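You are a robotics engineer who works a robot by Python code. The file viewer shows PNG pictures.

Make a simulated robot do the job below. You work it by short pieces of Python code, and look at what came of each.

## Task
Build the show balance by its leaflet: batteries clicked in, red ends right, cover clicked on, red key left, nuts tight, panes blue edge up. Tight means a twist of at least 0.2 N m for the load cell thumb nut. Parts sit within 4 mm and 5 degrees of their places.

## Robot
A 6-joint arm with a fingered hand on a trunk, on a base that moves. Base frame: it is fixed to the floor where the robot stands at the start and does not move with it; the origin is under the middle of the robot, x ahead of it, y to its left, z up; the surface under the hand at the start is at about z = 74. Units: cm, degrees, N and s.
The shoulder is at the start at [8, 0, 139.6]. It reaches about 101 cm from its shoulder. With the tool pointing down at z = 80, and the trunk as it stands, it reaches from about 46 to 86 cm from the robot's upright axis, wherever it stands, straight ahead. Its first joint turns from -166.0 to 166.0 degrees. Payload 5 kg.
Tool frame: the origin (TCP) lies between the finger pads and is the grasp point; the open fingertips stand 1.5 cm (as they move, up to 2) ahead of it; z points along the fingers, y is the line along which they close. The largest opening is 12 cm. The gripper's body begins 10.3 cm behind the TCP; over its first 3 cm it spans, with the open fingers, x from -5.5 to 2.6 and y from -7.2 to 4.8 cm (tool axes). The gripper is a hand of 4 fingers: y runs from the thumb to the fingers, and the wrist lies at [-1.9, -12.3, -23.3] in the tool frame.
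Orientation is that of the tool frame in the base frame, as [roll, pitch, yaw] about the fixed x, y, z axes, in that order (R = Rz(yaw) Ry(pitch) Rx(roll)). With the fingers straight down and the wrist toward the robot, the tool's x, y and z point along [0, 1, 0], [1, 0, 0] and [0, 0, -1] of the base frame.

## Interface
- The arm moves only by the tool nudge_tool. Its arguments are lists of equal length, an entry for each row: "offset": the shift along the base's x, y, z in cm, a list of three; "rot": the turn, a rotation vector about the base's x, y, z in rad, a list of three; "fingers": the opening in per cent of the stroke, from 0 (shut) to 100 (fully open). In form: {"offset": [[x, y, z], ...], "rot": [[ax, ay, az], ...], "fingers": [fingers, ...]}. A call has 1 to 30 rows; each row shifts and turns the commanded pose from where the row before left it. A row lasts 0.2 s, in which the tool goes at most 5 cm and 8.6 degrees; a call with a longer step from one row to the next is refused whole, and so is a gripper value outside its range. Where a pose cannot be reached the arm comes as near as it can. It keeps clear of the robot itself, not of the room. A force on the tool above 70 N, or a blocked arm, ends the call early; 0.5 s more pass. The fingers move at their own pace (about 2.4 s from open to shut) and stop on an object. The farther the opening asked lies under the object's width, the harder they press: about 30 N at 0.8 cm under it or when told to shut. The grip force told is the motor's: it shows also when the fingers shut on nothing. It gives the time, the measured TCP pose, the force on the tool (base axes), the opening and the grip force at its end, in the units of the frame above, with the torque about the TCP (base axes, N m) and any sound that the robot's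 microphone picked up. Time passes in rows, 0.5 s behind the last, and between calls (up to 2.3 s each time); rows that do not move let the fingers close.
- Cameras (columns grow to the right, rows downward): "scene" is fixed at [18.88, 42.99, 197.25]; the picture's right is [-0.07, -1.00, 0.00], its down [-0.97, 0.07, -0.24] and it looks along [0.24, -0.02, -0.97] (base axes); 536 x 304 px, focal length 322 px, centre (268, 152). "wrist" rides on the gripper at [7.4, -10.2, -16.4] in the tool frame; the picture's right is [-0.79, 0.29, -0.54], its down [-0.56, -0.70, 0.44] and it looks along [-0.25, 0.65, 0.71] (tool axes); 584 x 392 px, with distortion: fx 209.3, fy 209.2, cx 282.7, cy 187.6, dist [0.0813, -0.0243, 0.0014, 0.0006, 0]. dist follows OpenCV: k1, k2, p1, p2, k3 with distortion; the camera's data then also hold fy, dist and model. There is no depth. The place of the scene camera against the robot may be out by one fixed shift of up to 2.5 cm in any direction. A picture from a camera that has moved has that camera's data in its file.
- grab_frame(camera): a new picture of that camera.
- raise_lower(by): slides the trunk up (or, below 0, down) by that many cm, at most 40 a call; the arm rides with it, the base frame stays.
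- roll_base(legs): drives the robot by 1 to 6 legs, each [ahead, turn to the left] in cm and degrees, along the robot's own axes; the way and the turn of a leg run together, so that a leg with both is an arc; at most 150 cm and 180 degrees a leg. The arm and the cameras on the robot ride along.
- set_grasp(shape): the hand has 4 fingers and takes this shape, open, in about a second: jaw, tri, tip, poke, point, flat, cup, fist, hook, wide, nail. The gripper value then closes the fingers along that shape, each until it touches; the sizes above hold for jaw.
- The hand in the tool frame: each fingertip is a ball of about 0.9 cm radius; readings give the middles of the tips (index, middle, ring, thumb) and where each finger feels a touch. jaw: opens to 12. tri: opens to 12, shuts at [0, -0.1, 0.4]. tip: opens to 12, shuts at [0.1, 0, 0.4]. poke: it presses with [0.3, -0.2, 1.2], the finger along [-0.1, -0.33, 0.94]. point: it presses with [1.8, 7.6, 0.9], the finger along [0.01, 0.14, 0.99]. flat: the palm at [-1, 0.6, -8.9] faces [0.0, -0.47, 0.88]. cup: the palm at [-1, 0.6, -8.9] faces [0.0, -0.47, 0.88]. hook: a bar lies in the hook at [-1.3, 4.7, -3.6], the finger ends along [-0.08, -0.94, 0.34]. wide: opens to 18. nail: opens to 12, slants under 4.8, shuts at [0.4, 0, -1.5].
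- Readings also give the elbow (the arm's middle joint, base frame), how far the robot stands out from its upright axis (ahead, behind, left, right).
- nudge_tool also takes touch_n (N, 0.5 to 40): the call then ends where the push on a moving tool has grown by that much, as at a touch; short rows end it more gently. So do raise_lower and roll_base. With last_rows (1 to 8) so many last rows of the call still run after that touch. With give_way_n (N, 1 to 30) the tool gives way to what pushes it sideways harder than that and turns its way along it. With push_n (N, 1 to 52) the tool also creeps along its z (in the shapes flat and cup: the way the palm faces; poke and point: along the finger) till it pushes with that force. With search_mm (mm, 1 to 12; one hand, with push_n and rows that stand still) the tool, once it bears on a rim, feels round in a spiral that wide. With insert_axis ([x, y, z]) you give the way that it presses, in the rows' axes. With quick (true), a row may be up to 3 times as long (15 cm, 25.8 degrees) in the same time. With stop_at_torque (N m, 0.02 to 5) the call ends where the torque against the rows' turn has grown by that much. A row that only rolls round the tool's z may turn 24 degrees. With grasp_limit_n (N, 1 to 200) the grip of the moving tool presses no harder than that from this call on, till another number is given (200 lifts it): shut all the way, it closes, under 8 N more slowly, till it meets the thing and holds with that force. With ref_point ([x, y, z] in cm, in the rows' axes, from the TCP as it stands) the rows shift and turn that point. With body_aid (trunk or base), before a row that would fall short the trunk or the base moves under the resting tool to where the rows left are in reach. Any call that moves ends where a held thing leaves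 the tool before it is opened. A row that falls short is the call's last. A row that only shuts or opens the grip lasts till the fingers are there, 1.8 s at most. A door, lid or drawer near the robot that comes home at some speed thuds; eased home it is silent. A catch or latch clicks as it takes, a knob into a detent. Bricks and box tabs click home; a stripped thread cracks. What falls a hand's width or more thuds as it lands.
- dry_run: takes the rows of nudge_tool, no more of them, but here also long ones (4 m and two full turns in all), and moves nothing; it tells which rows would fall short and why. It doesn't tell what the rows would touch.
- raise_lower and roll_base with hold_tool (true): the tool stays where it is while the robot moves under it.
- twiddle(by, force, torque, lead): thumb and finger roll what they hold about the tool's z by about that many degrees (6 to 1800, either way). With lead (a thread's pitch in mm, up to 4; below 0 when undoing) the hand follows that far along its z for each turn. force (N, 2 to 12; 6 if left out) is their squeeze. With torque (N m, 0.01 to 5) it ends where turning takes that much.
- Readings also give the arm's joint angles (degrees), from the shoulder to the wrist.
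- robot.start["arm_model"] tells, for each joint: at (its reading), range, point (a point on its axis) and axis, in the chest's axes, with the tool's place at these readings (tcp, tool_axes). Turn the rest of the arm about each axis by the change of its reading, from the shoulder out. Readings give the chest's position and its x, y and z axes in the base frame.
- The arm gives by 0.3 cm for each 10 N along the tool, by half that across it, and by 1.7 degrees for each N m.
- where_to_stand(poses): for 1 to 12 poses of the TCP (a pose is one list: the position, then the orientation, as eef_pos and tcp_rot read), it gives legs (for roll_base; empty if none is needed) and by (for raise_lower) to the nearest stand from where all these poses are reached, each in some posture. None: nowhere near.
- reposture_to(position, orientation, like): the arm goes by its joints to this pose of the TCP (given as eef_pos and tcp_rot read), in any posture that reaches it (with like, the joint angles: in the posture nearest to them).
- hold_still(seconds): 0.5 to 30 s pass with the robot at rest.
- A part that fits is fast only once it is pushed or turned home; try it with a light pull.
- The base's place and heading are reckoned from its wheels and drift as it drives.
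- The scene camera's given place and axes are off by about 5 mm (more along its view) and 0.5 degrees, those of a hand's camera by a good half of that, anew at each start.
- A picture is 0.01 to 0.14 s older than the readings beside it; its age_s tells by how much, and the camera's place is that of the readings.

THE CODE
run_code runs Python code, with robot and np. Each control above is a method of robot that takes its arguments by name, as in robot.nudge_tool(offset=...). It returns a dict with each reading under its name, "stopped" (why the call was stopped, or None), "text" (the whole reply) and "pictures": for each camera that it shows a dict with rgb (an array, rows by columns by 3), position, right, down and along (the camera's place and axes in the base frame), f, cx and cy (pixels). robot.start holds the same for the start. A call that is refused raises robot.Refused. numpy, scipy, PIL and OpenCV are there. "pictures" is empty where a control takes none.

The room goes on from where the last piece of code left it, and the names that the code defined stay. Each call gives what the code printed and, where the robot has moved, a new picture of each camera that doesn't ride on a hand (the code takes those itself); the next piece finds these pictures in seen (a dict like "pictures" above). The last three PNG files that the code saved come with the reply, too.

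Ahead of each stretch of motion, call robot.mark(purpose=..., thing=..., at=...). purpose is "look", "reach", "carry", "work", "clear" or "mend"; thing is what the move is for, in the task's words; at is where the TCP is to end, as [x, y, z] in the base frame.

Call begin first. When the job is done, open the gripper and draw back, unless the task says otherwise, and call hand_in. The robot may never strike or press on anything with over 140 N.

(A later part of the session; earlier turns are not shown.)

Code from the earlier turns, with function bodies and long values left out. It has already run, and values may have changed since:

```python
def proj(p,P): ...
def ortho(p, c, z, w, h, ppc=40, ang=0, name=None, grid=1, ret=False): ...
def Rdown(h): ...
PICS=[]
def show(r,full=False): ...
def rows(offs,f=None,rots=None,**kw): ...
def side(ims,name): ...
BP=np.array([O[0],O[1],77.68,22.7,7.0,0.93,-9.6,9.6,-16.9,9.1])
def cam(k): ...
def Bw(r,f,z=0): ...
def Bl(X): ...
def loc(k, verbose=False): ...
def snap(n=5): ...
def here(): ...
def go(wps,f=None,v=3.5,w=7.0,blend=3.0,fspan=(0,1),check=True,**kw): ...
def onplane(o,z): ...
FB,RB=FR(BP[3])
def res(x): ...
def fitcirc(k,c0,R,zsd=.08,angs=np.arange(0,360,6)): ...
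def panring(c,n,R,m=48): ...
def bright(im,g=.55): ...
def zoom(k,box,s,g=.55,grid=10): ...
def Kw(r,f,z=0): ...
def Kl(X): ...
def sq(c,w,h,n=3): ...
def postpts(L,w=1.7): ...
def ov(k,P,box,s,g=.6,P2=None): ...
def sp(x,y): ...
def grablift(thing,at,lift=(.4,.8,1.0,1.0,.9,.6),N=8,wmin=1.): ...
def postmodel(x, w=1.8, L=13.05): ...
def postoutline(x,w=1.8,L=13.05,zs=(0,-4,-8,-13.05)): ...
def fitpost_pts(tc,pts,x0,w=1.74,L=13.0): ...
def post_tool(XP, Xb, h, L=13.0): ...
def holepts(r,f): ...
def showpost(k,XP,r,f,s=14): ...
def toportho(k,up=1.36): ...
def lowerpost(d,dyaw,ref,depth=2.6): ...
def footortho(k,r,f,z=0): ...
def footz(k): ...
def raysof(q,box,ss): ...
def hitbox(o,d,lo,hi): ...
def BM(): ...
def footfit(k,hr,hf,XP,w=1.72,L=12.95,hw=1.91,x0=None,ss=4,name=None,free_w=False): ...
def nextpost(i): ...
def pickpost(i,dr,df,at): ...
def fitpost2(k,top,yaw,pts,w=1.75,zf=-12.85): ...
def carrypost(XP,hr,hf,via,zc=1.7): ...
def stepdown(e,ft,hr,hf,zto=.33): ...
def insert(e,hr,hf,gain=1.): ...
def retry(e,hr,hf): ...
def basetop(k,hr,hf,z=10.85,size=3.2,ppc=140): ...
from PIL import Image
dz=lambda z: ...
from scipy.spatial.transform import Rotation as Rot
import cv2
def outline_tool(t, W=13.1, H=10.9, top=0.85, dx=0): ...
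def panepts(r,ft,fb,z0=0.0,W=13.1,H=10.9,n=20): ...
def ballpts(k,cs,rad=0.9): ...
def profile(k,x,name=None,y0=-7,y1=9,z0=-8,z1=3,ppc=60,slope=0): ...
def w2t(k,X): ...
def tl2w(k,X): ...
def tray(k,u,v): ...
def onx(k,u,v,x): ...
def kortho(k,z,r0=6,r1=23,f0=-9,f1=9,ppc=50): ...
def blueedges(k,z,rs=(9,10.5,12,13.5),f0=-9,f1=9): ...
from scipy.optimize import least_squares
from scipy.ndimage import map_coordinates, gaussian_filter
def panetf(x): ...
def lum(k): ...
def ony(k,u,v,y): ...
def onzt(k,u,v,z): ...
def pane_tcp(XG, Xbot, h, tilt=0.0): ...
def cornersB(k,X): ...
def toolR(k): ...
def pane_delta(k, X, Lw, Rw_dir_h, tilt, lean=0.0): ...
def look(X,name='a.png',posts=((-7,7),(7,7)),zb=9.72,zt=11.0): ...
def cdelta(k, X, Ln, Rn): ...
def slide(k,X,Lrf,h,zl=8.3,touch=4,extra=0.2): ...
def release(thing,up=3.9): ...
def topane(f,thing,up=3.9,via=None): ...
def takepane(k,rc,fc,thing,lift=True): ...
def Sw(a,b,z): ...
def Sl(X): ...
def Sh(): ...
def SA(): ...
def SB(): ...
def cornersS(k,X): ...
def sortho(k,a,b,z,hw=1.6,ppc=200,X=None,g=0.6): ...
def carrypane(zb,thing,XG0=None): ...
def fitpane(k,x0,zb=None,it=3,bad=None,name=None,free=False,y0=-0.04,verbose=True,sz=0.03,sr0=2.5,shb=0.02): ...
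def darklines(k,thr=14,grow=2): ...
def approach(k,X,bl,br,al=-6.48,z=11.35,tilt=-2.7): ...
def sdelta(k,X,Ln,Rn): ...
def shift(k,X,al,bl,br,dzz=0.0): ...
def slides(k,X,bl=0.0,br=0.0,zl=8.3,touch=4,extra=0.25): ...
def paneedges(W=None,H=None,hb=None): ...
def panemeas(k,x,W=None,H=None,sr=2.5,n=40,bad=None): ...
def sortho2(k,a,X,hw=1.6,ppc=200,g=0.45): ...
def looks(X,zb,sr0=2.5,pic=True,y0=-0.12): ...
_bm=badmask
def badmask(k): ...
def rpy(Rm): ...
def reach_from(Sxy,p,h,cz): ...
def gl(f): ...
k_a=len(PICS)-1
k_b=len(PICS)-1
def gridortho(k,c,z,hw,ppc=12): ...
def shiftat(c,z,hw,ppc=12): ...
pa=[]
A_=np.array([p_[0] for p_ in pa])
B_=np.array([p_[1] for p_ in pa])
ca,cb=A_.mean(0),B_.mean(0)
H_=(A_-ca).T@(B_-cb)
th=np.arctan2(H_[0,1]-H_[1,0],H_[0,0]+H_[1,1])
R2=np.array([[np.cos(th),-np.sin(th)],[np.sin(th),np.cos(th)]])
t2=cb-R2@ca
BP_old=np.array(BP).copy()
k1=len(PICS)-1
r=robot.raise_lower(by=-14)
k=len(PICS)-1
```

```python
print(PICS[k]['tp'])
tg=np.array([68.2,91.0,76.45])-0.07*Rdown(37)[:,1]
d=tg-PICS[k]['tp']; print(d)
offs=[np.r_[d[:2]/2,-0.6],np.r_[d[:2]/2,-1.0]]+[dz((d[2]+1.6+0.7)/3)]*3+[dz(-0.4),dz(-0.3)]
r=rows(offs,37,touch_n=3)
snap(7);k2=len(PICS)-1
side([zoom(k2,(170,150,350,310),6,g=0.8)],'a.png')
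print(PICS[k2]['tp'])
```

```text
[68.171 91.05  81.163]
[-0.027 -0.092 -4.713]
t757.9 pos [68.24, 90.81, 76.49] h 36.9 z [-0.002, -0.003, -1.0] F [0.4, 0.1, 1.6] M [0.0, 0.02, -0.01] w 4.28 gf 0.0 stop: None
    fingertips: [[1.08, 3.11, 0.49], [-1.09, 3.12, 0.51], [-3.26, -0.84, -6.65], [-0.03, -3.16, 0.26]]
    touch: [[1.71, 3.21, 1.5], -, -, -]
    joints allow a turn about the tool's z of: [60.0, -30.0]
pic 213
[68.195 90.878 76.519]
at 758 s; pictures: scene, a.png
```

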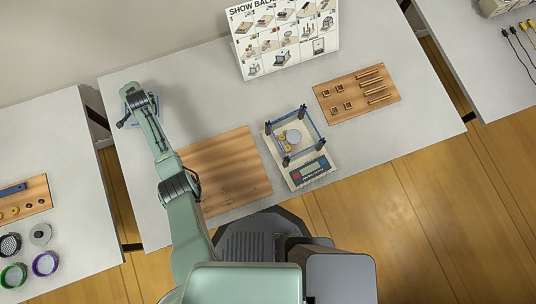

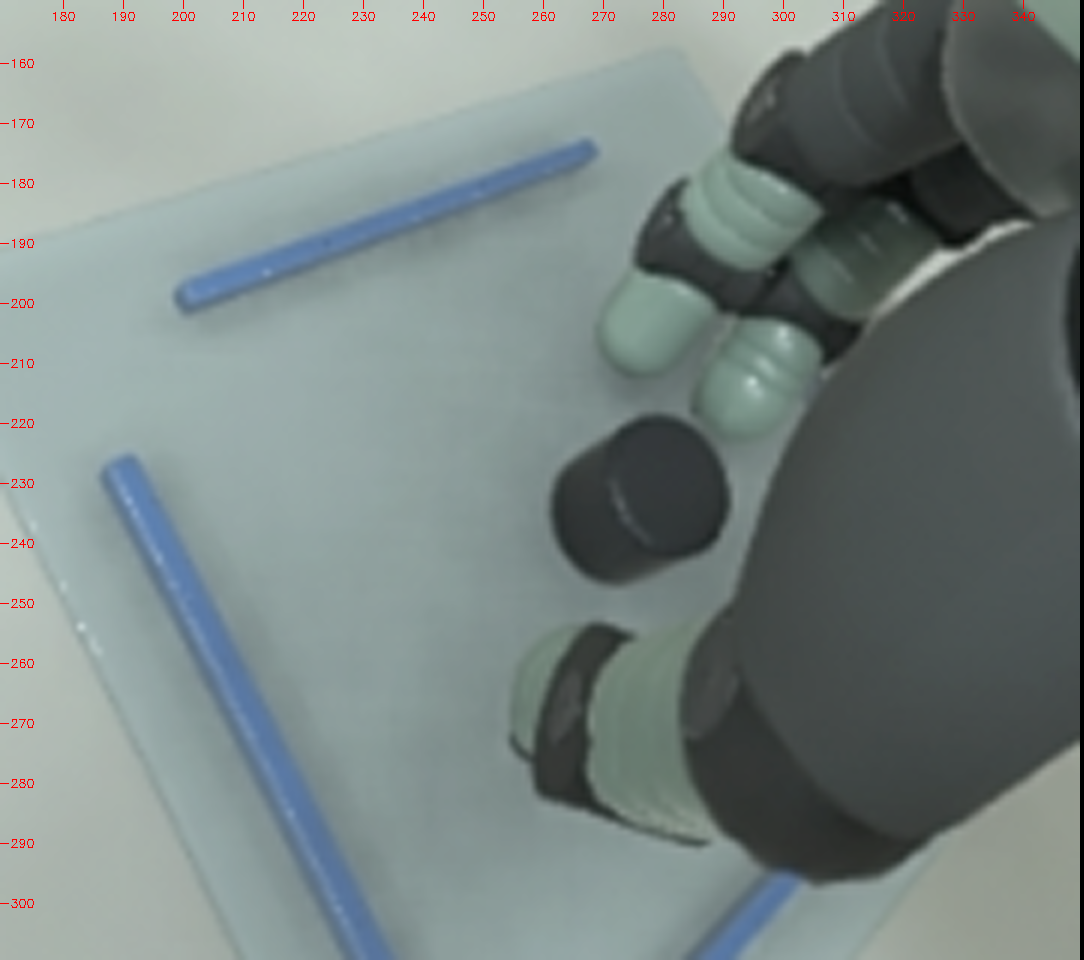

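```python
r=rows([dz(0.08),dz(0.07),dz(0),dz(0),dz(0),dz(0)],[37,30,0,0,0,0],grasp_limit_n=15)
snap(7);k3=len(PICS)-1
side([zoom(k3,(130,130,370,370),4,g=0.8)],'a.png')
print(PICS[k3]['tp'])
```

```text
t760.9 pos [68.31, 90.94, 76.46] h 36.8 z [-0.0, -0.002, -1.0] F [-0.3, 0.3, 0.6] M [-0.01, -0.04, -0.03] w 2.04 gf 13.3 stop: None
    mean force: [-0.14, -0.14, 0.02]
    fingertips: [[1.24, 1.88, 0.44], [-1.09, 1.8, 0.42], [-3.34, -0.62, -7.7], [0.17, -1.42, 0.25]]
    touch: [[0.78, 1.36, 0.42], [-0.67, 1.35, 0.39], -, [0.15, -0.85, 0.18]]
    joints allow a turn about the tool's z of: [60.0, -30.0]
pic 214
[68.296 90.88  76.518]
at 761 s; pictures: scene, a.png
```

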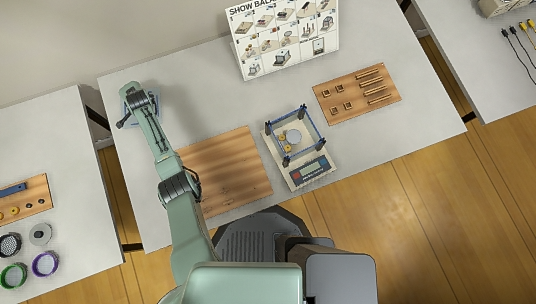

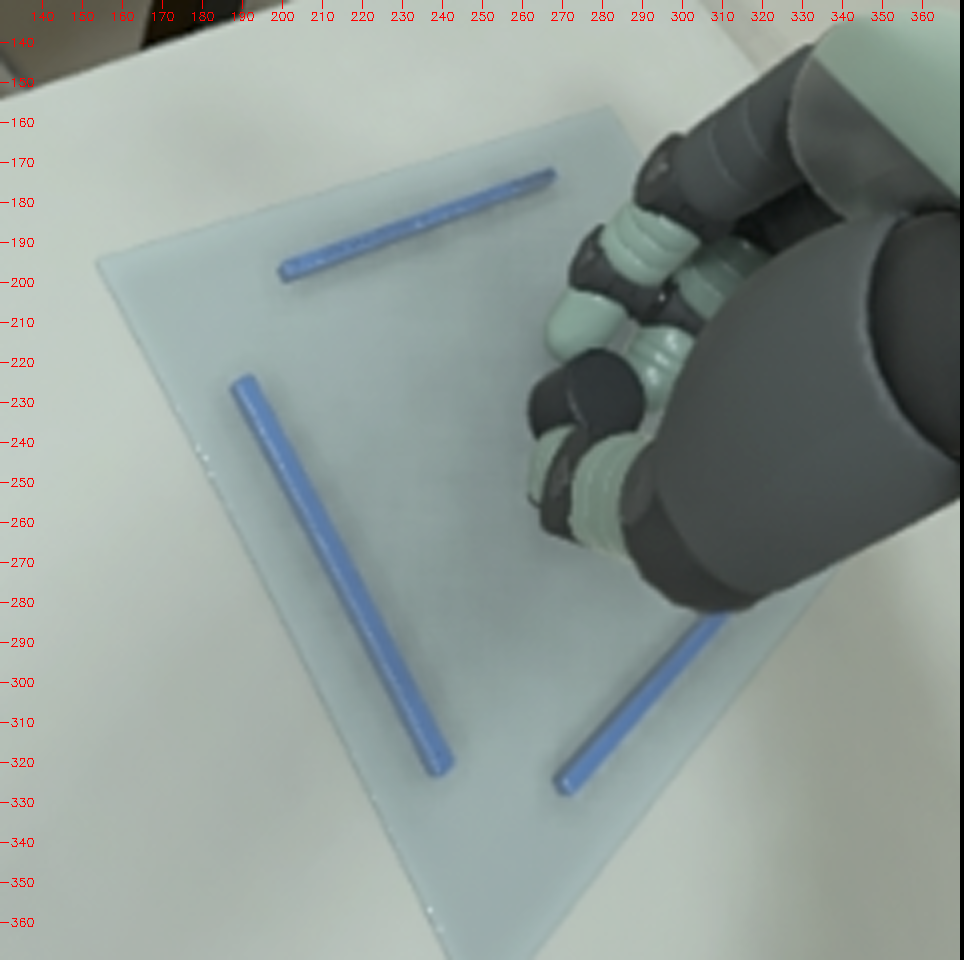

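```python
HM2=np.zeros((392,584),np.uint8)
cv2.fillPoly(HM2,[np.array([(258,226),(262,205),(268,190),(286,160),(330,135),(584,135),(584,392),(420,392),(380,262),(345,276),(314,286),(294,282),(280,270),(262,266),(258,250)],np.int32)],1)
LD=np.array([7.88,0.3,6.67,6.32,4.45,0.5])  # half size, thickness, lip outer, lip inner, lip half length, lip height
def lidboxes(D):
    hs,t,lo,li,ll,lh=D
    return [('p',(-hs,-hs,0),(hs,hs,t)),('l',(li,-ll,-lh),(lo,ll,0)),('l',(-lo,-ll,-lh),(-li,ll,0)),('l',(-ll,li,-lh),(ll,lo,0)),('l',(-ll,-lo,-lh),(ll,-li,0))]
def lidR(x): return Rot.from_euler('xyz',x[3:6],degrees=True).as_matrix()
def lidw(x,P): return (lidR(x)@np.atleast_2d(P).T).T+x[:3]
def sil(k,x,D):
    c_=lidR(x).T@(cam(k)['position']-x[:3]); out=[]
    for bi,(kind,lo,hi) in enumerate(lidboxes(D)):
        for a in (0,1):
            b=1-a
            for sb in (0,1):
                for sw in (0,1):
                    vb=(c_[b]>hi[b]) if sb else (c_[b]<lo[b]); vw=(c_[2]>hi[2]) if sw else (c_[2]<lo[2])
                    if vb!=vw: out.append((bi,a,sb,sw))
    return out
def epoint(D,e,s):
    kind,lo,hi=lidboxes(D)[e[0]]; a=e[1];b=1-a; p=np.zeros(3)
    p[a]=lo[a]+s*(hi[a]-lo[a]); p[b]=hi[b] if e[2] else lo[b]; p[2]=hi[2] if e[3] else lo[2]; return p
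def lidmeas(k,x,D,sr,bad=None):
    rgb=PICS[k]['rgb'].astype(float); C=cam(k); out=[]
    for e in sil(k,x,D):
        kind,lo,hi=lidboxes(D)[e[0]]; long_=hi[e[1]]-lo[e[1]]>2
        I=rgb[...,0] if kind=='p' else rgb[...,0]-0.8*rgb[...,2]
        for s in (np.linspace(0.06,0.94,36 if kind=='p' else 16) if long_ else [0.5]):
            p=epoint(D,e,s); q=p.copy(); q[e[1]]+=0.1; cen=(np.array(lo)+hi)/2; cen[e[1]]=p[e[1]]
            u,u2,uc=proj(C,lidw(x,np.array([p,q,cen])))
            if not(4<u[0]<579 and 4<u[1]<387) or HM2[int(u[1]),int(u[0])]: continue
            if bad is not None and kind=='p' and bad[int(u[1]),int(u[0])]: continue
            t=(u2-u)/np.linalg.norm(u2-u); nn=np.array([-t[1],t[0]])
            if nn@(u-uc)<0: nn=-nn
            ds=np.arange(-sr-2,sr+2.01,0.1)
            pr=np.mean([map_coordinates(I,[(u[1]+ds*nn[1]+j*t[1]),(u[0]+ds*nn[0]+j*t[0])],order=3,mode='nearest',prefilter=False) for j in ((-1,0,1) if long_ else (0,))],0)
            g=np.gradient(pr,0.1); i=np.argmax(np.where(np.abs(ds)<=sr,g,-1e9))
            if abs(ds[i])>sr-0.15 or g[i]<(2.5 if kind=='p' else 5): continue
            if kind=='p' and not 0.66<pr[max(i-18,0)]/pr[min(i+18,len(pr)-1)]<0.93: continue
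            out.append((e,s,u+ds[i]*nn,nn))
    return out
def fitlid(k,x0,D=None,free=False,sr0=3,name=None,prior=(1,1,0.3,3,3,5),bad=None,box=(130,130,370,390),sc=4):
    D=LD.copy() if D is None else D; v=np.r_[x0[:6],D]; v0=v.copy(); C=cam(k)
    sd=np.r_[prior,(np.array([0.2,0.03,0.2,0.2,0.2,0.1]) if free else np.full(6,0.002))]
    for i in range(3):
        ms=lidmeas(k,v[:6],v[6:],sr0 if i==0 else 1.4,bad)
        def res(v):
            uv=proj(C,lidw(v[:6],np.array([epoint(v[6:],m[0],m[1]) for m in ms])))
            return np.r_[[(u-m[2])@m[3]/0.3 for u,m in zip(uv,ms)],(v-v0)/sd]
        s=least_squares(res,v,loss='cauchy' if i else 'soft_l1'); v=s.x
    print('lid',k,v.round(2),'n',sum(m[0][0]==0 for m in ms),sum(m[0][0]>0 for m in ms),'rms %.2f'%(0.3*np.sqrt(np.mean(s.fun[:len(ms)]**2))))
    if name:
        im=np.ascontiguousarray(cv2.resize(bright(PICS[k]['rgb'],0.8)[box[1]:box[3],box[0]:box[2]],None,fx=sc,fy=sc,interpolation=cv2.INTER_CUBIC))
        for m in ms: cv2.circle(im,tuple(((m[2]-box[:2]+0.5)*sc).astype(int)),2,(255,0,0),-1)
        for e in sil(k,v[:6],v[6:]):
            for u in proj(C,lidw(v[:6],np.array([epoint(v[6:],e,s_) for s_ in np.linspace(0,1,25)]))): cv2.circle(im,tuple(((u-box[:2]+0.5)*sc).astype(int)),1,(255,255,0),-1)
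        side([im],name)
    return v
x0=np.array([68.2,91.0,74.65,0,0,5.24])
for j in (k1,k,k2):
    v=fitlid(j,x0,free=True,prior=(1,1,0.03,0.5,0.5,5))
v=fitlid(k3,v,free=True,prior=(1,1,0.03,0.5,0.5,5),name='a.png')
```

```text
lid 211 [68.33 90.98 74.65 -0.07  0.21  5.17  7.93  0.31  6.63  6.21  4.45  0.52] n 126 135 rms 0.12
lid 212 [68.15 91.03 74.65 -0.17 -0.02  5.22  7.89  0.3   6.6   6.23  4.45  0.46] n 99 91 rms 0.12
lid 213 [68.31 91.02 74.65  0.04 -0.16  5.17  7.9   0.3   6.61  6.25  4.47  0.48] n 94 77 rms 0.14
lid 214 [68.56 91.18 74.65 -0.17 -0.23  5.47  7.88  0.3   6.59  6.24  4.41  0.47] n 65 88 rms 0.37
at 761 s; pictures: a.png
```

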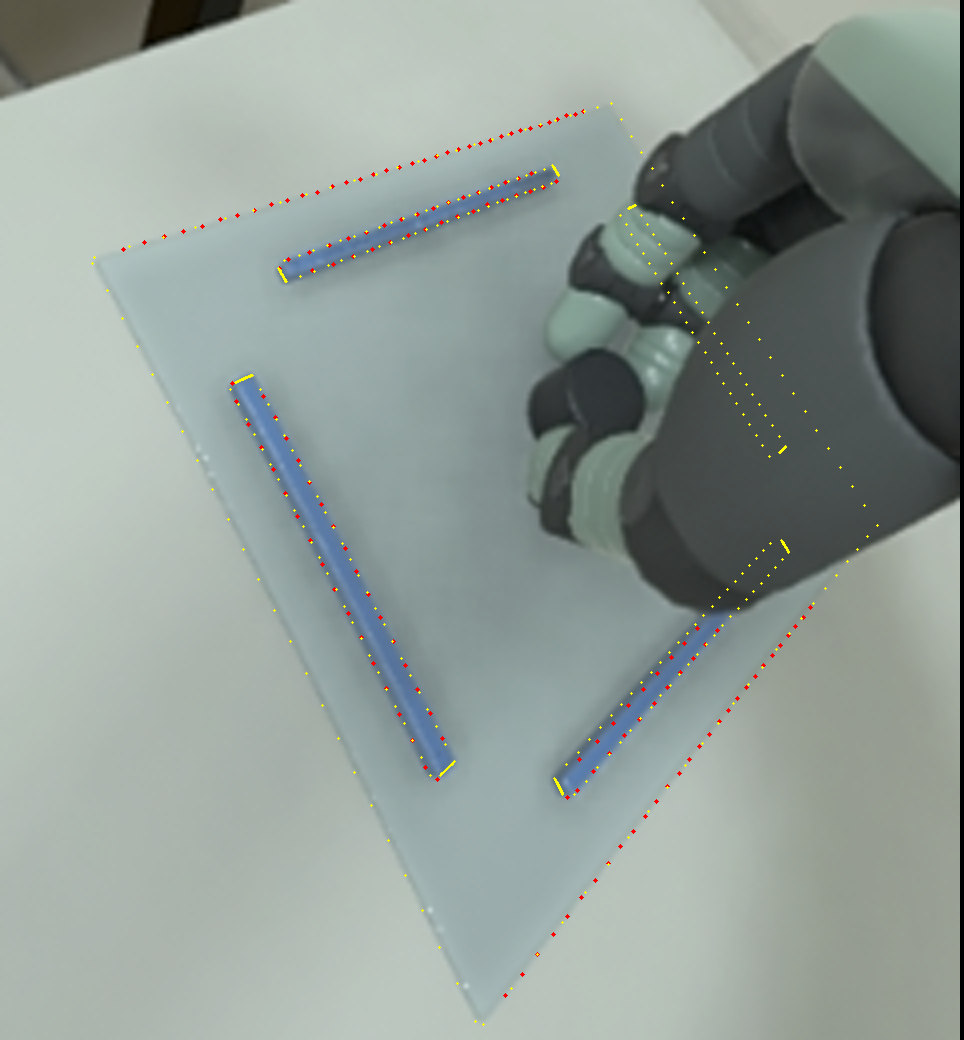

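```python
LD=np.array([7.9,0.3,6.6,6.24,4.45,0.48])
v=fitlid(k3,[68.45,91.1,74.65,0,0,5.2],prior=(1,1,0.05,0.5,0.5,5),sr0=4)
v=fitlid(k3,v,prior=(1,1,0.05,0.5,0.5,5),sr0=2.5)
def lid_in_tool(k,v):
    o,Rc=toolR(k); return Rc.T@(v[:3]-o),Rc.T@lidR(v)
def lid_from_tool(k,cin,Rin):
    o,Rc=toolR(k); return np.r_[o+Rc@cin,Rot.from_matrix(Rc@Rin).as_euler('xyz',degrees=True)]
cin,Rin=lid_in_tool(k3,v); print(cin)
def lid_tcp(cin,Rin,X,yaw):
    Rt=Rot.from_euler('z',yaw,degrees=True).as_matrix()@Rin.T
    return X-Rt@cin,Rt
pt,Rt=lid_tcp(cin,Rin,Bw(0,0,11+1.9),BP[3]-90); print(pt)
p0,R0=here()
robot.mark(purpose='carry',thing='lid',at=(pt-dz(1.9)).round(1).tolist())
r=rows([dz(0.3),dz(0.7),dz(1.2)],0)
if not r['stopped'] and r['grip_width']>1.5:
    w2=p0+(pt-p0)*0.55; w2[2]=pt[2]+1.5
    Rm=Rot.from_rotvec(Rot.from_matrix(Rt@R0.T).as_rotvec()*0.55).as_matrix()@R0
    r=go([(p0+dz(6.0),R0),(w2,Rm),(pt+dz(1.2),Rt),(pt,Rt)],f=0,v=2.8,w=5.0,blend=2.0)
snap(9);k=len(PICS)-1
Image.fromarray(PICS[k]['rgb']).resize((1168,784),Image.BICUBIC).save('w.png')
```

```text
lid 214 [68.57 91.18 74.62 -0.23 -0.17  5.46  7.89  0.3   6.6   6.24  4.45  0.48] n 100 80 rms 0.14
lid 214 [68.58 91.19 74.61 -0.27 -0.18  5.45  7.9   0.3   6.6   6.24  4.45  0.48] n 100 80 rms 0.15
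[0.079 0.41  1.904]
[50.486 32.241 92.768]
t762.0 pos [68.11, 90.9, 78.64] h 36.9 z [0.001, -0.004, -1.0] F [0.5, -0.2, -0.2] M [-0.02, 0.01, 0.02] w 1.9 gf 15.2 stop: None
    fingertips: [[1.09, 1.98, 0.43], [-1.23, 1.8, 0.43], [-3.32, -0.58, -7.82], [0.06, -1.47, 0.34]]
    touch: [[0.75, 1.41, 0.41], [-0.73, 1.25, 0.36], -, [0.16, -0.71, 0.23]]
    joints allow a turn about the tool's z of: [70.0, -30.0]
t767.7 pos [50.52, 32.2, 92.9] h -34.3 z [0.0, 0.006, -1.0] F [-0.2, 0.2, -1.3] M [0.01, 0.04, 0.02] w 1.89 gf 15.1 stop: None
    fingertips: [[1.2, 1.84, 0.34], [-1.23, 1.8, 0.43], [-3.32, -0.58, -7.82], [0.13, -1.43, 0.34]]
    touch: [[0.76, 1.56, 0.36], [-0.59, 1.26, 0.46], -, [0.04, -0.72, 0.3]]
    joints allow a turn about the tool's z of: [60.0, -30.0]
pic 215
at 768 s; pictures: scene, w.png
```

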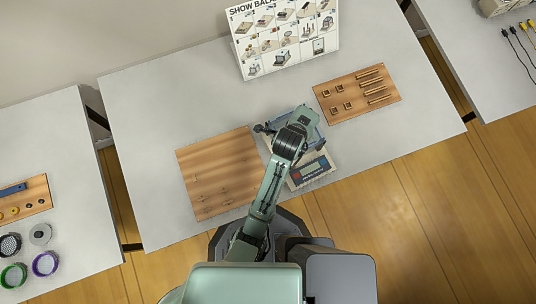

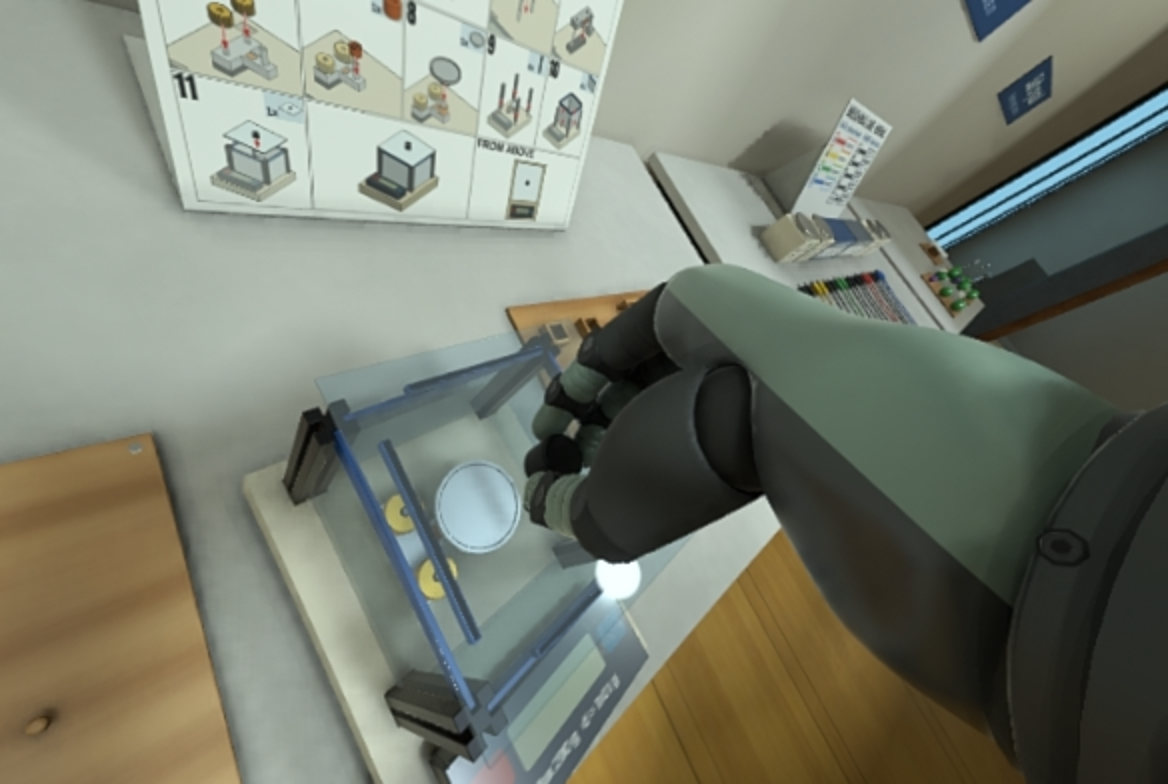

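```python
try: loc(k)
except Exception as e: print(e)
x0=lid_from_tool(k,cin,Rin); print(x0.round(2))
v=fitlid(k,x0,prior=(0.3,0.3,0.1,2,2,3),sr0=4,name='a.png',bad=_bm(k),box=(140,150,350,392),sc=5)
SIDE=dict(o=(0,0),q=0)
side([sortho(k,a,b,11.0,ppc=130) for a,b in [(-7,7),(7,7),(-7,-7),(7,-7)]],'b.png')
print(Bl(v[:3]),v[5]-(BP[3]-90))
```

```text
loc 215 [-0.048  0.005  0.007 -0.004  0.025  0.122] 15 rms 0.69
[ 50.94  32.08  90.99  -0.01   0.12 -65.53]
lid 215 [ 51.01  32.08  90.94   0.13   0.95 -68.09   7.9    0.3    6.6    6.19
   4.45   0.48] n 47 55 rms 0.24
[ 0.06   0.131 12.975] -2.2572676147771062
at 768 s; pictures: a.png, b.png
```

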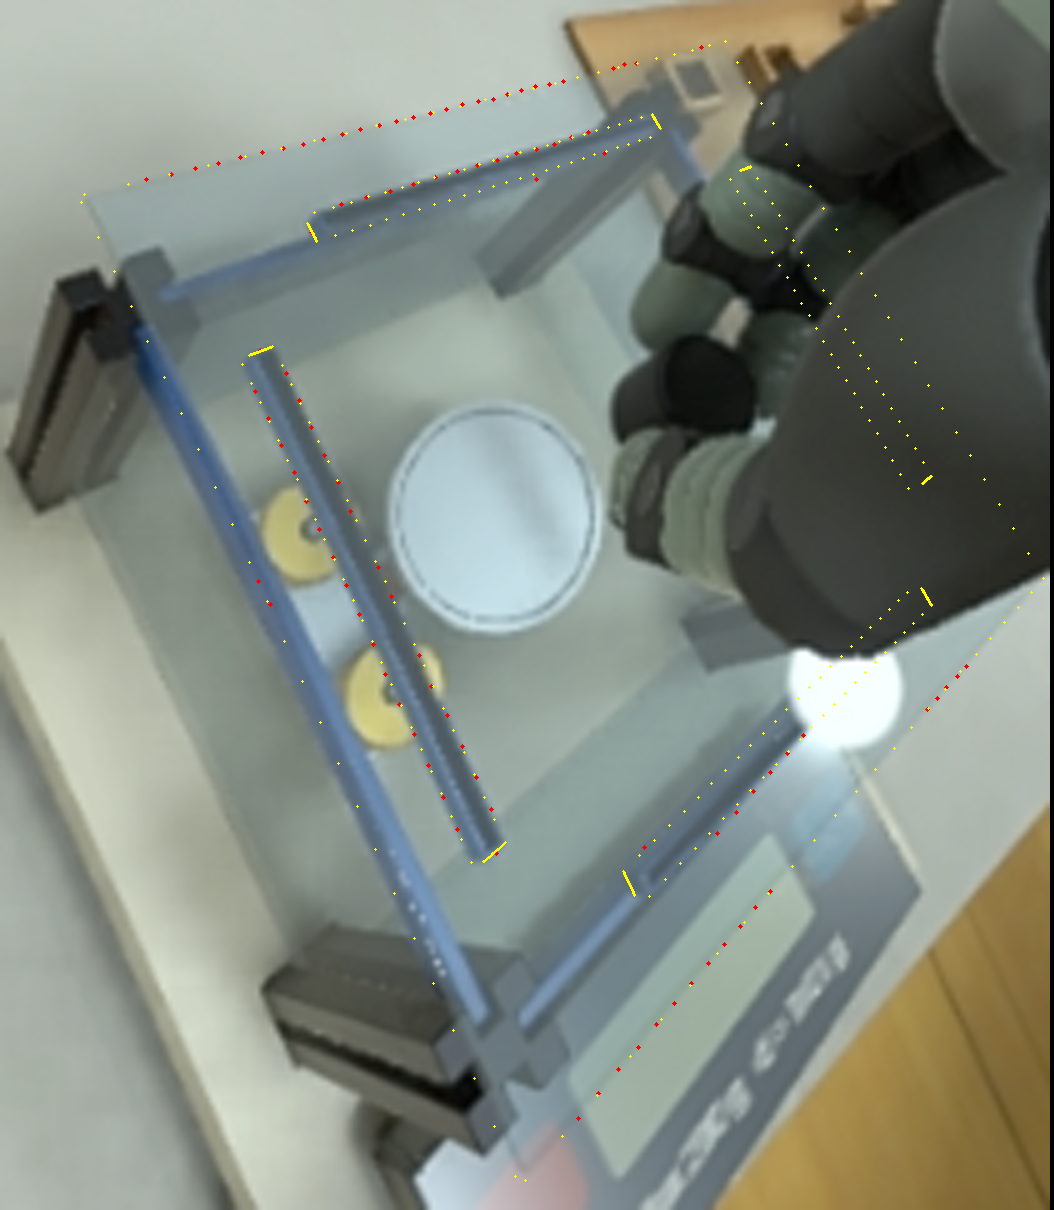

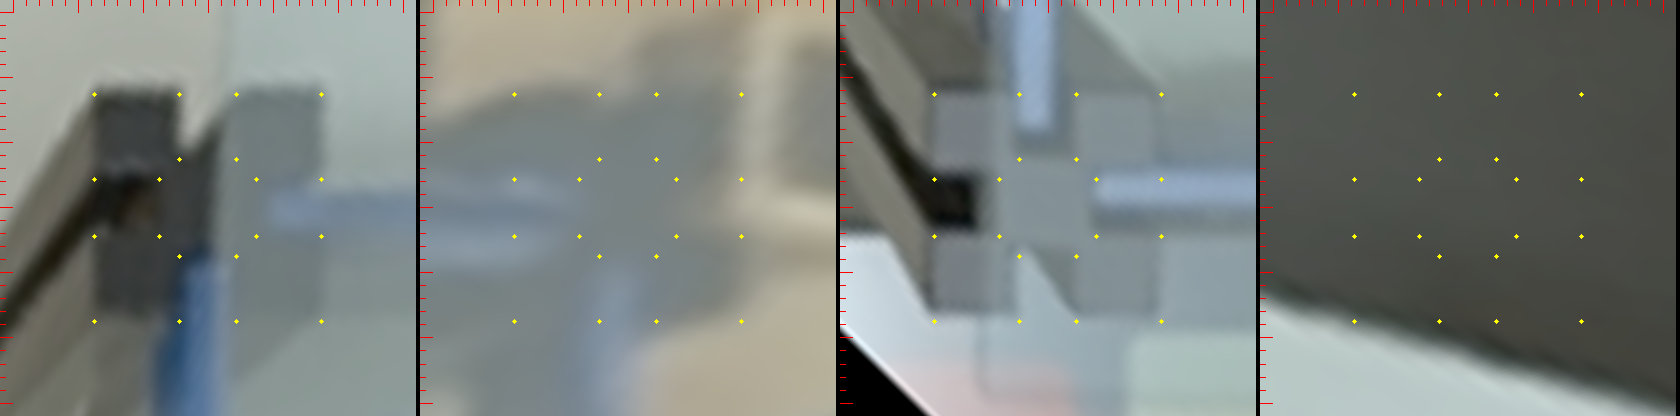

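```python
def lid_delta(k,v,z):
    ci,Ri=lid_in_tool(k,v); pt,Rt=lid_tcp(ci,Ri,Bw(0,0.02,z),BP[3]-90); o,Rc=toolR(k)
    return pt-o,Rot.from_matrix(Rt@Rc.T).as_rotvec(),ci,Ri
d,rv,cin,Rin=lid_delta(k,v,11.75); print(d.round(2),np.degrees(rv).round(2))
z3=np.zeros(3)
r=rows([np.r_[d[:2]/2,d[2]*0.2],np.r_[d[:2]/2,d[2]*0.3],dz(d[2]*0.3),dz(d[2]*0.2),dz(0)],0,rots=[rv/2,rv/2,z3,z3,z3])
snap(9);k=len(PICS)-1;loc(k)
v=fitlid(k,lid_from_tool(k,cin,Rin),prior=(0.3,0.3,0.1,2,2,3),sr0=3,name='a.png',bad=_bm(k),box=(140,150,350,392),sc=5)
side([sortho(k,a,b,11.0,ppc=130) for a,b in [(-7,7),(7,7),(-7,-7)]],'b.png')
print(Bl(v[:3]),v[5]-(BP[3]-90))
```

```text
[-0.14  0.02 -1.23] [-0.92 -0.25  2.26]
t768.8 pos [50.49, 32.33, 91.63] h -32.3 z [0.007, -0.012, -1.0] F [0.2, 0.3, -1.4] M [0.0, 0.01, 0.02] w 1.89 gf 14.6 stop: None
    fingertips: [[1.2, 1.84, 0.34], [-1.23, 1.8, 0.43], [-3.32, -0.58, -7.82], [0.13, -1.43, 0.34]]
    touch: [[0.69, 1.51, 0.42], [-0.75, 1.27, 0.4], -, [0.06, -0.64, 0.27]]
    joints allow a turn about the tool's z of: [60.0, -30.0]
pic 216
loc 216 [ 0.014 -0.042  0.017 -0.014  0.008  0.092] 13 rms 0.53
lid 216 [ 51.    32.05  89.84  -0.1   -0.32 -66.21   7.86   0.3    6.66   6.24
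   4.45   0.48] n 55 64 rms 0.33
[ 0.084  0.1   11.874] -0.37866639411832637
at 769 s; pictures: scene, a.png, b.png
```

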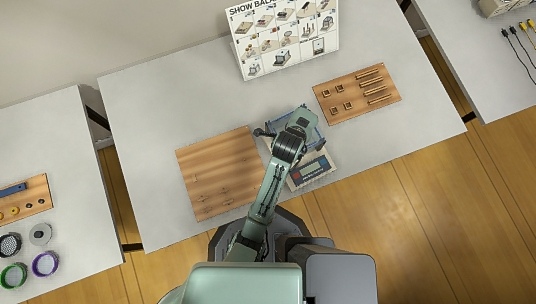

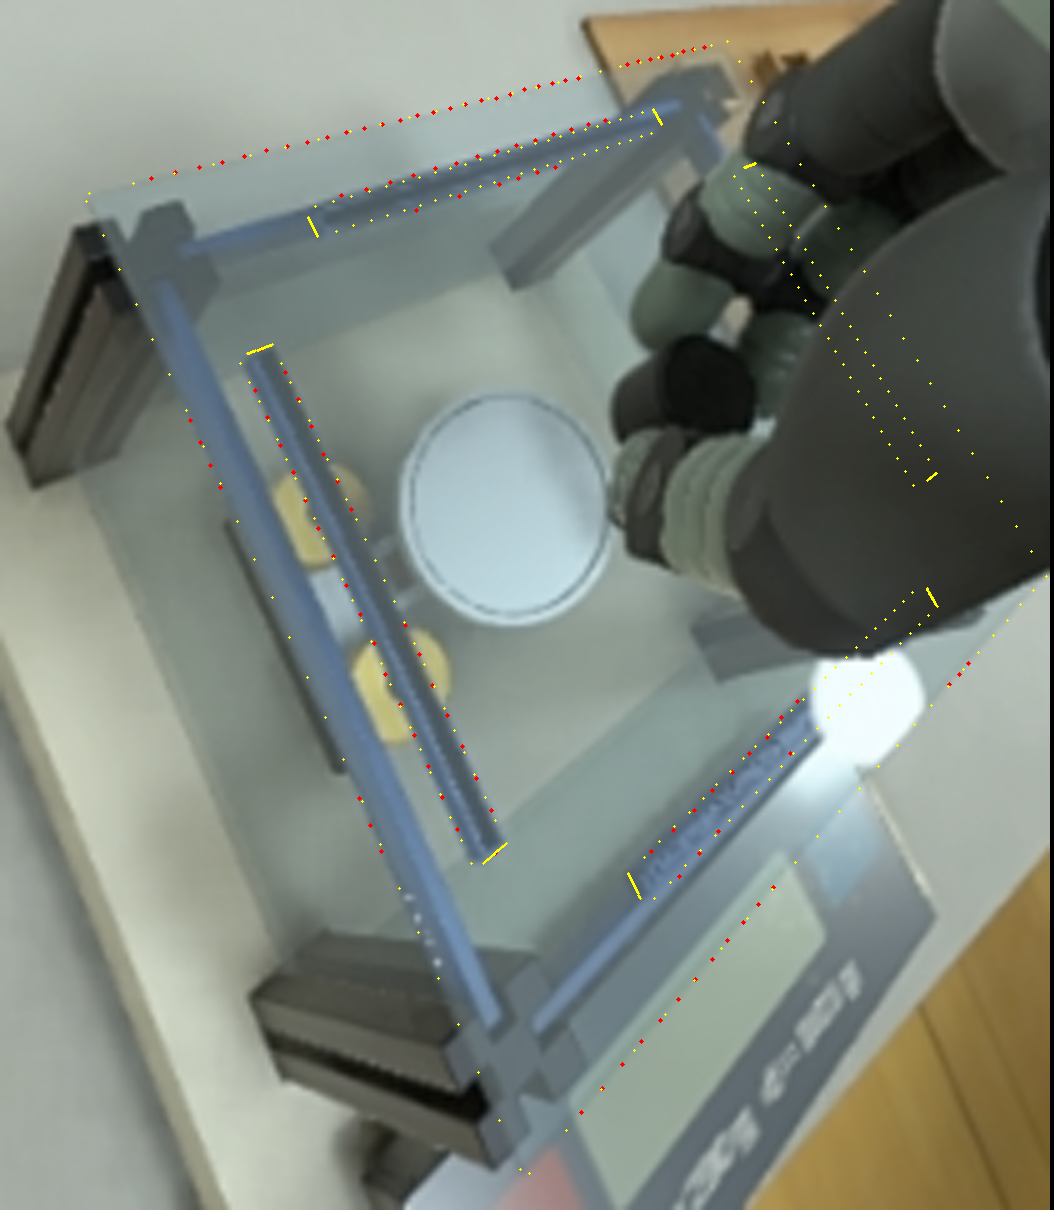

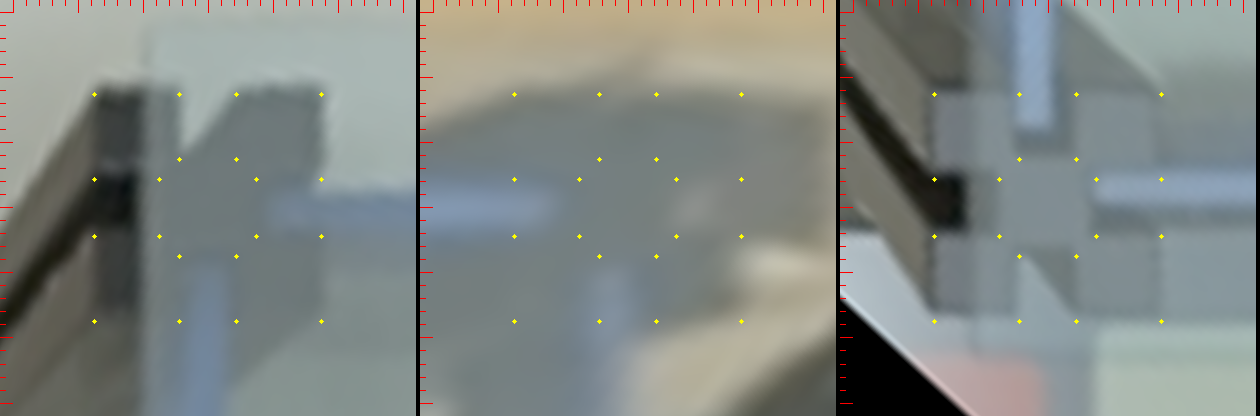

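```python
d=-0.09*RB-0.06*FB; rv=np.radians([0,0,0.4])
offs=[d/2+dz(-0.15)]*2+[dz(-0.15)]*3+[dz(-0.1)]*5
r=rows(offs,0,rots=[rv/2]*2+[z3]*8,touch_n=3.5)
snap(9);k=len(PICS)-1;loc(k)
v=fitlid(k,lid_from_tool(k,cin,Rin),prior=(0.3,0.3,0.1,2,2,3),sr0=3,name='a.png',bad=_bm(k),box=(140,150,350,392),sc=5)
side([sortho(k,a,b,11.0,ppc=130) for a,b in [(-7,7),(7,7),(-7,-7)]],'b.png')
print(Bl(v[:3]),v[5]-(BP[3]-90))
```

```text
t770.6 pos [50.44, 32.41, 91.31] h -31.7 z [0.01, -0.014, -1.0] F [-0.4, 0.7, 0.6] M [-0.01, 0.0, -0.01] w 1.85 gf 15.6 stop: stopped in row 6: the force on the tool changed by as much as was asked; the commanded pose now lies on the row's line, as far along as the tool got
    fingertips: [[1.17, 1.97, 0.5], [-1.18, 1.8, 0.42], [-3.32, -0.58, -7.82], [0.12, -1.46, 0.21]]
    touch: [[0.84, 1.6, 0.52], [-0.61, 1.37, 0.51], -, [0.14, -0.67, 0.24]]
    joints allow a turn about the tool's z of: [70.0, -30.0]
    stopped in row 6: the force on the tool changed by as much as was asked; the commanded pose now lies on the row's line, as far along as the tool got
pic 217
loc 217 [-0.018 -0.102  0.002 -0.028  0.014  0.059] 12 rms 0.49
lid 217 [ 51.19  32.02  89.14  -5.24  -3.21 -65.92   7.9    0.3    6.66   6.24
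   4.45   0.48] n 45 51 rms 0.35
[ 0.184  0.267 11.177] -0.08184508235051169
at 771 s; pictures: scene, a.png, b.png
```

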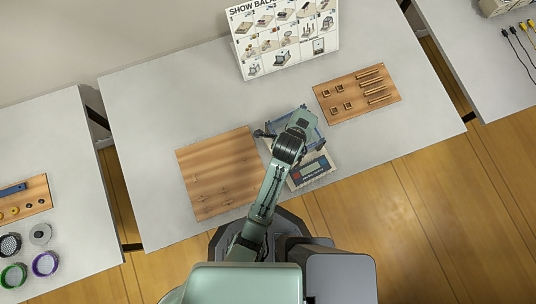

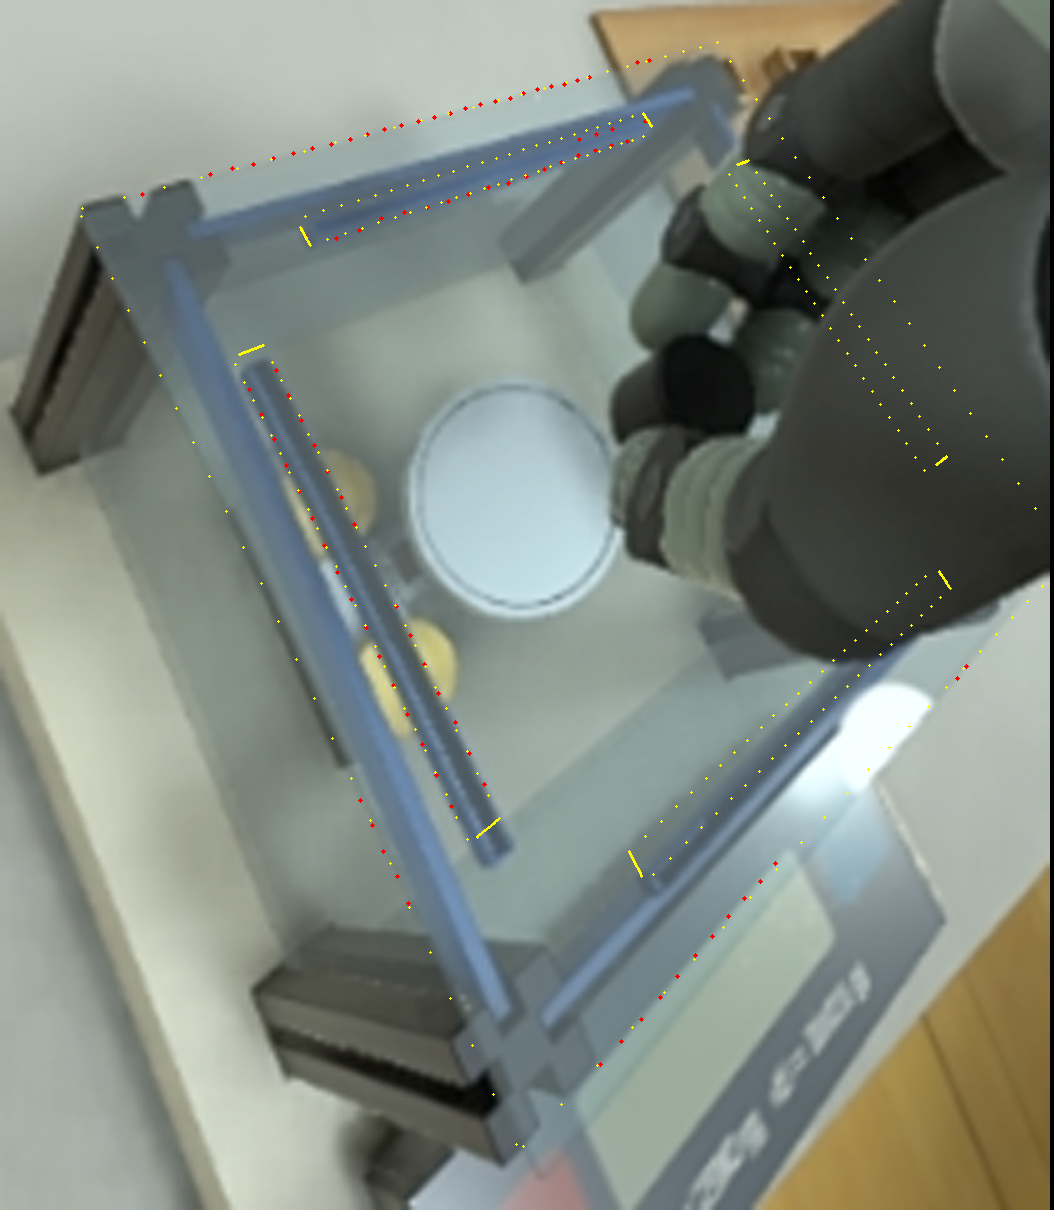

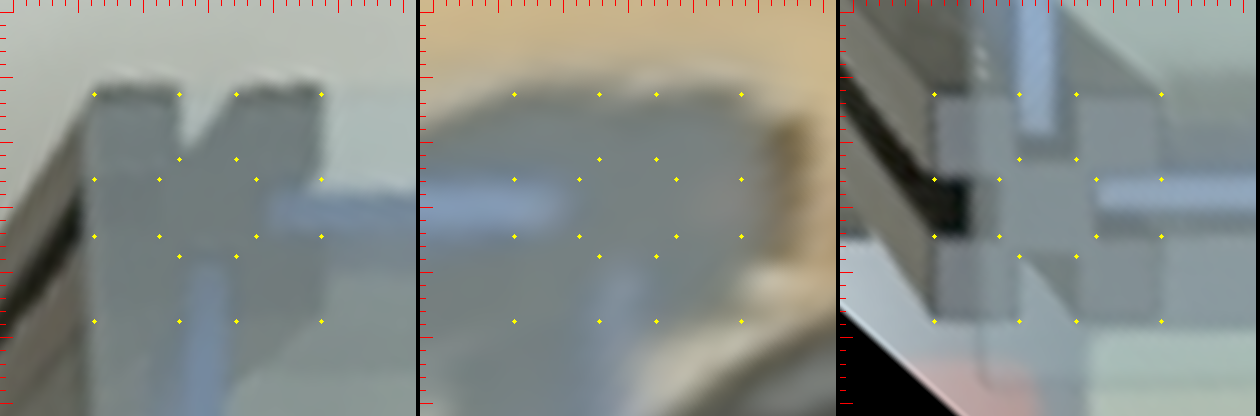

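```python
side([zoom(k,(145,170,215,240),8,g=0.7),zoom(k,(215,320,285,390),8,g=0.7)],'b.png')
best=None
for rx,ry,zc in [(-4.5,0,11.6),(-4.5,-2,11.5),(-4.5,2,11.7)]:
    x0=np.r_[Bw(0.0,0.0,zc),rx,ry,BP[3]-90]
    v_=fitlid(k,x0,prior=(0.2,0.2,0.15,1.5,1.5,2),sr0=3,bad=_bm(k),name='a.png' if ry==0 else None,box=(140,150,350,392),sc=5)
    print(Bl(v_[:3]).round(2),[Bl(lidw(v_,[a*7.9,b*7.9,0])[0]).round(2) for a,b in [(-1,-1),(-1,1),(1,1),(1,-1)]], lid_in_tool(k,v_)[0].round(2))
```

```text
lid 217 [ 50.84  32.06  89.27  -1.13   0.16 -64.62   7.9    0.3    6.6    6.24
   4.45   0.48] n 49 72 rms 0.30
[ 0.01 -0.04 11.31] [array([-7.72, -8.1 , 11.48]), array([-8.06,  7.69, 11.17]), array([ 7.74,  8.03, 11.13]), array([ 8.07, -7.77, 11.44])] [0.06 0.38 2.01]
lid 217 [ 50.84  32.06  89.27  -1.22   0.11 -64.64   7.9    0.3    6.6    6.24
   4.45   0.48] n 49 72 rms 0.30
[ 0.01 -0.03 11.31] [array([-7.73, -8.1 , 11.49]), array([-8.06,  7.7 , 11.16]), array([ 7.74,  8.03, 11.13]), array([ 8.07, -7.77, 11.46])] [0.06 0.38 2.  ]
lid 217 [ 50.62  32.12  89.61  -0.57   0.98 -64.32   7.9    0.3    6.6    6.24
   4.45   0.48] n 31 73 rms 0.44
[-0.14 -0.21 11.65] [array([-7.82, -8.31, 11.86]), array([-8.24,  7.48, 11.71]), array([ 7.55,  7.9 , 11.43]), array([ 7.97, -7.9 , 11.59])] [-0.01  0.17  1.66]
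at 771 s; pictures: b.png, a.png
```

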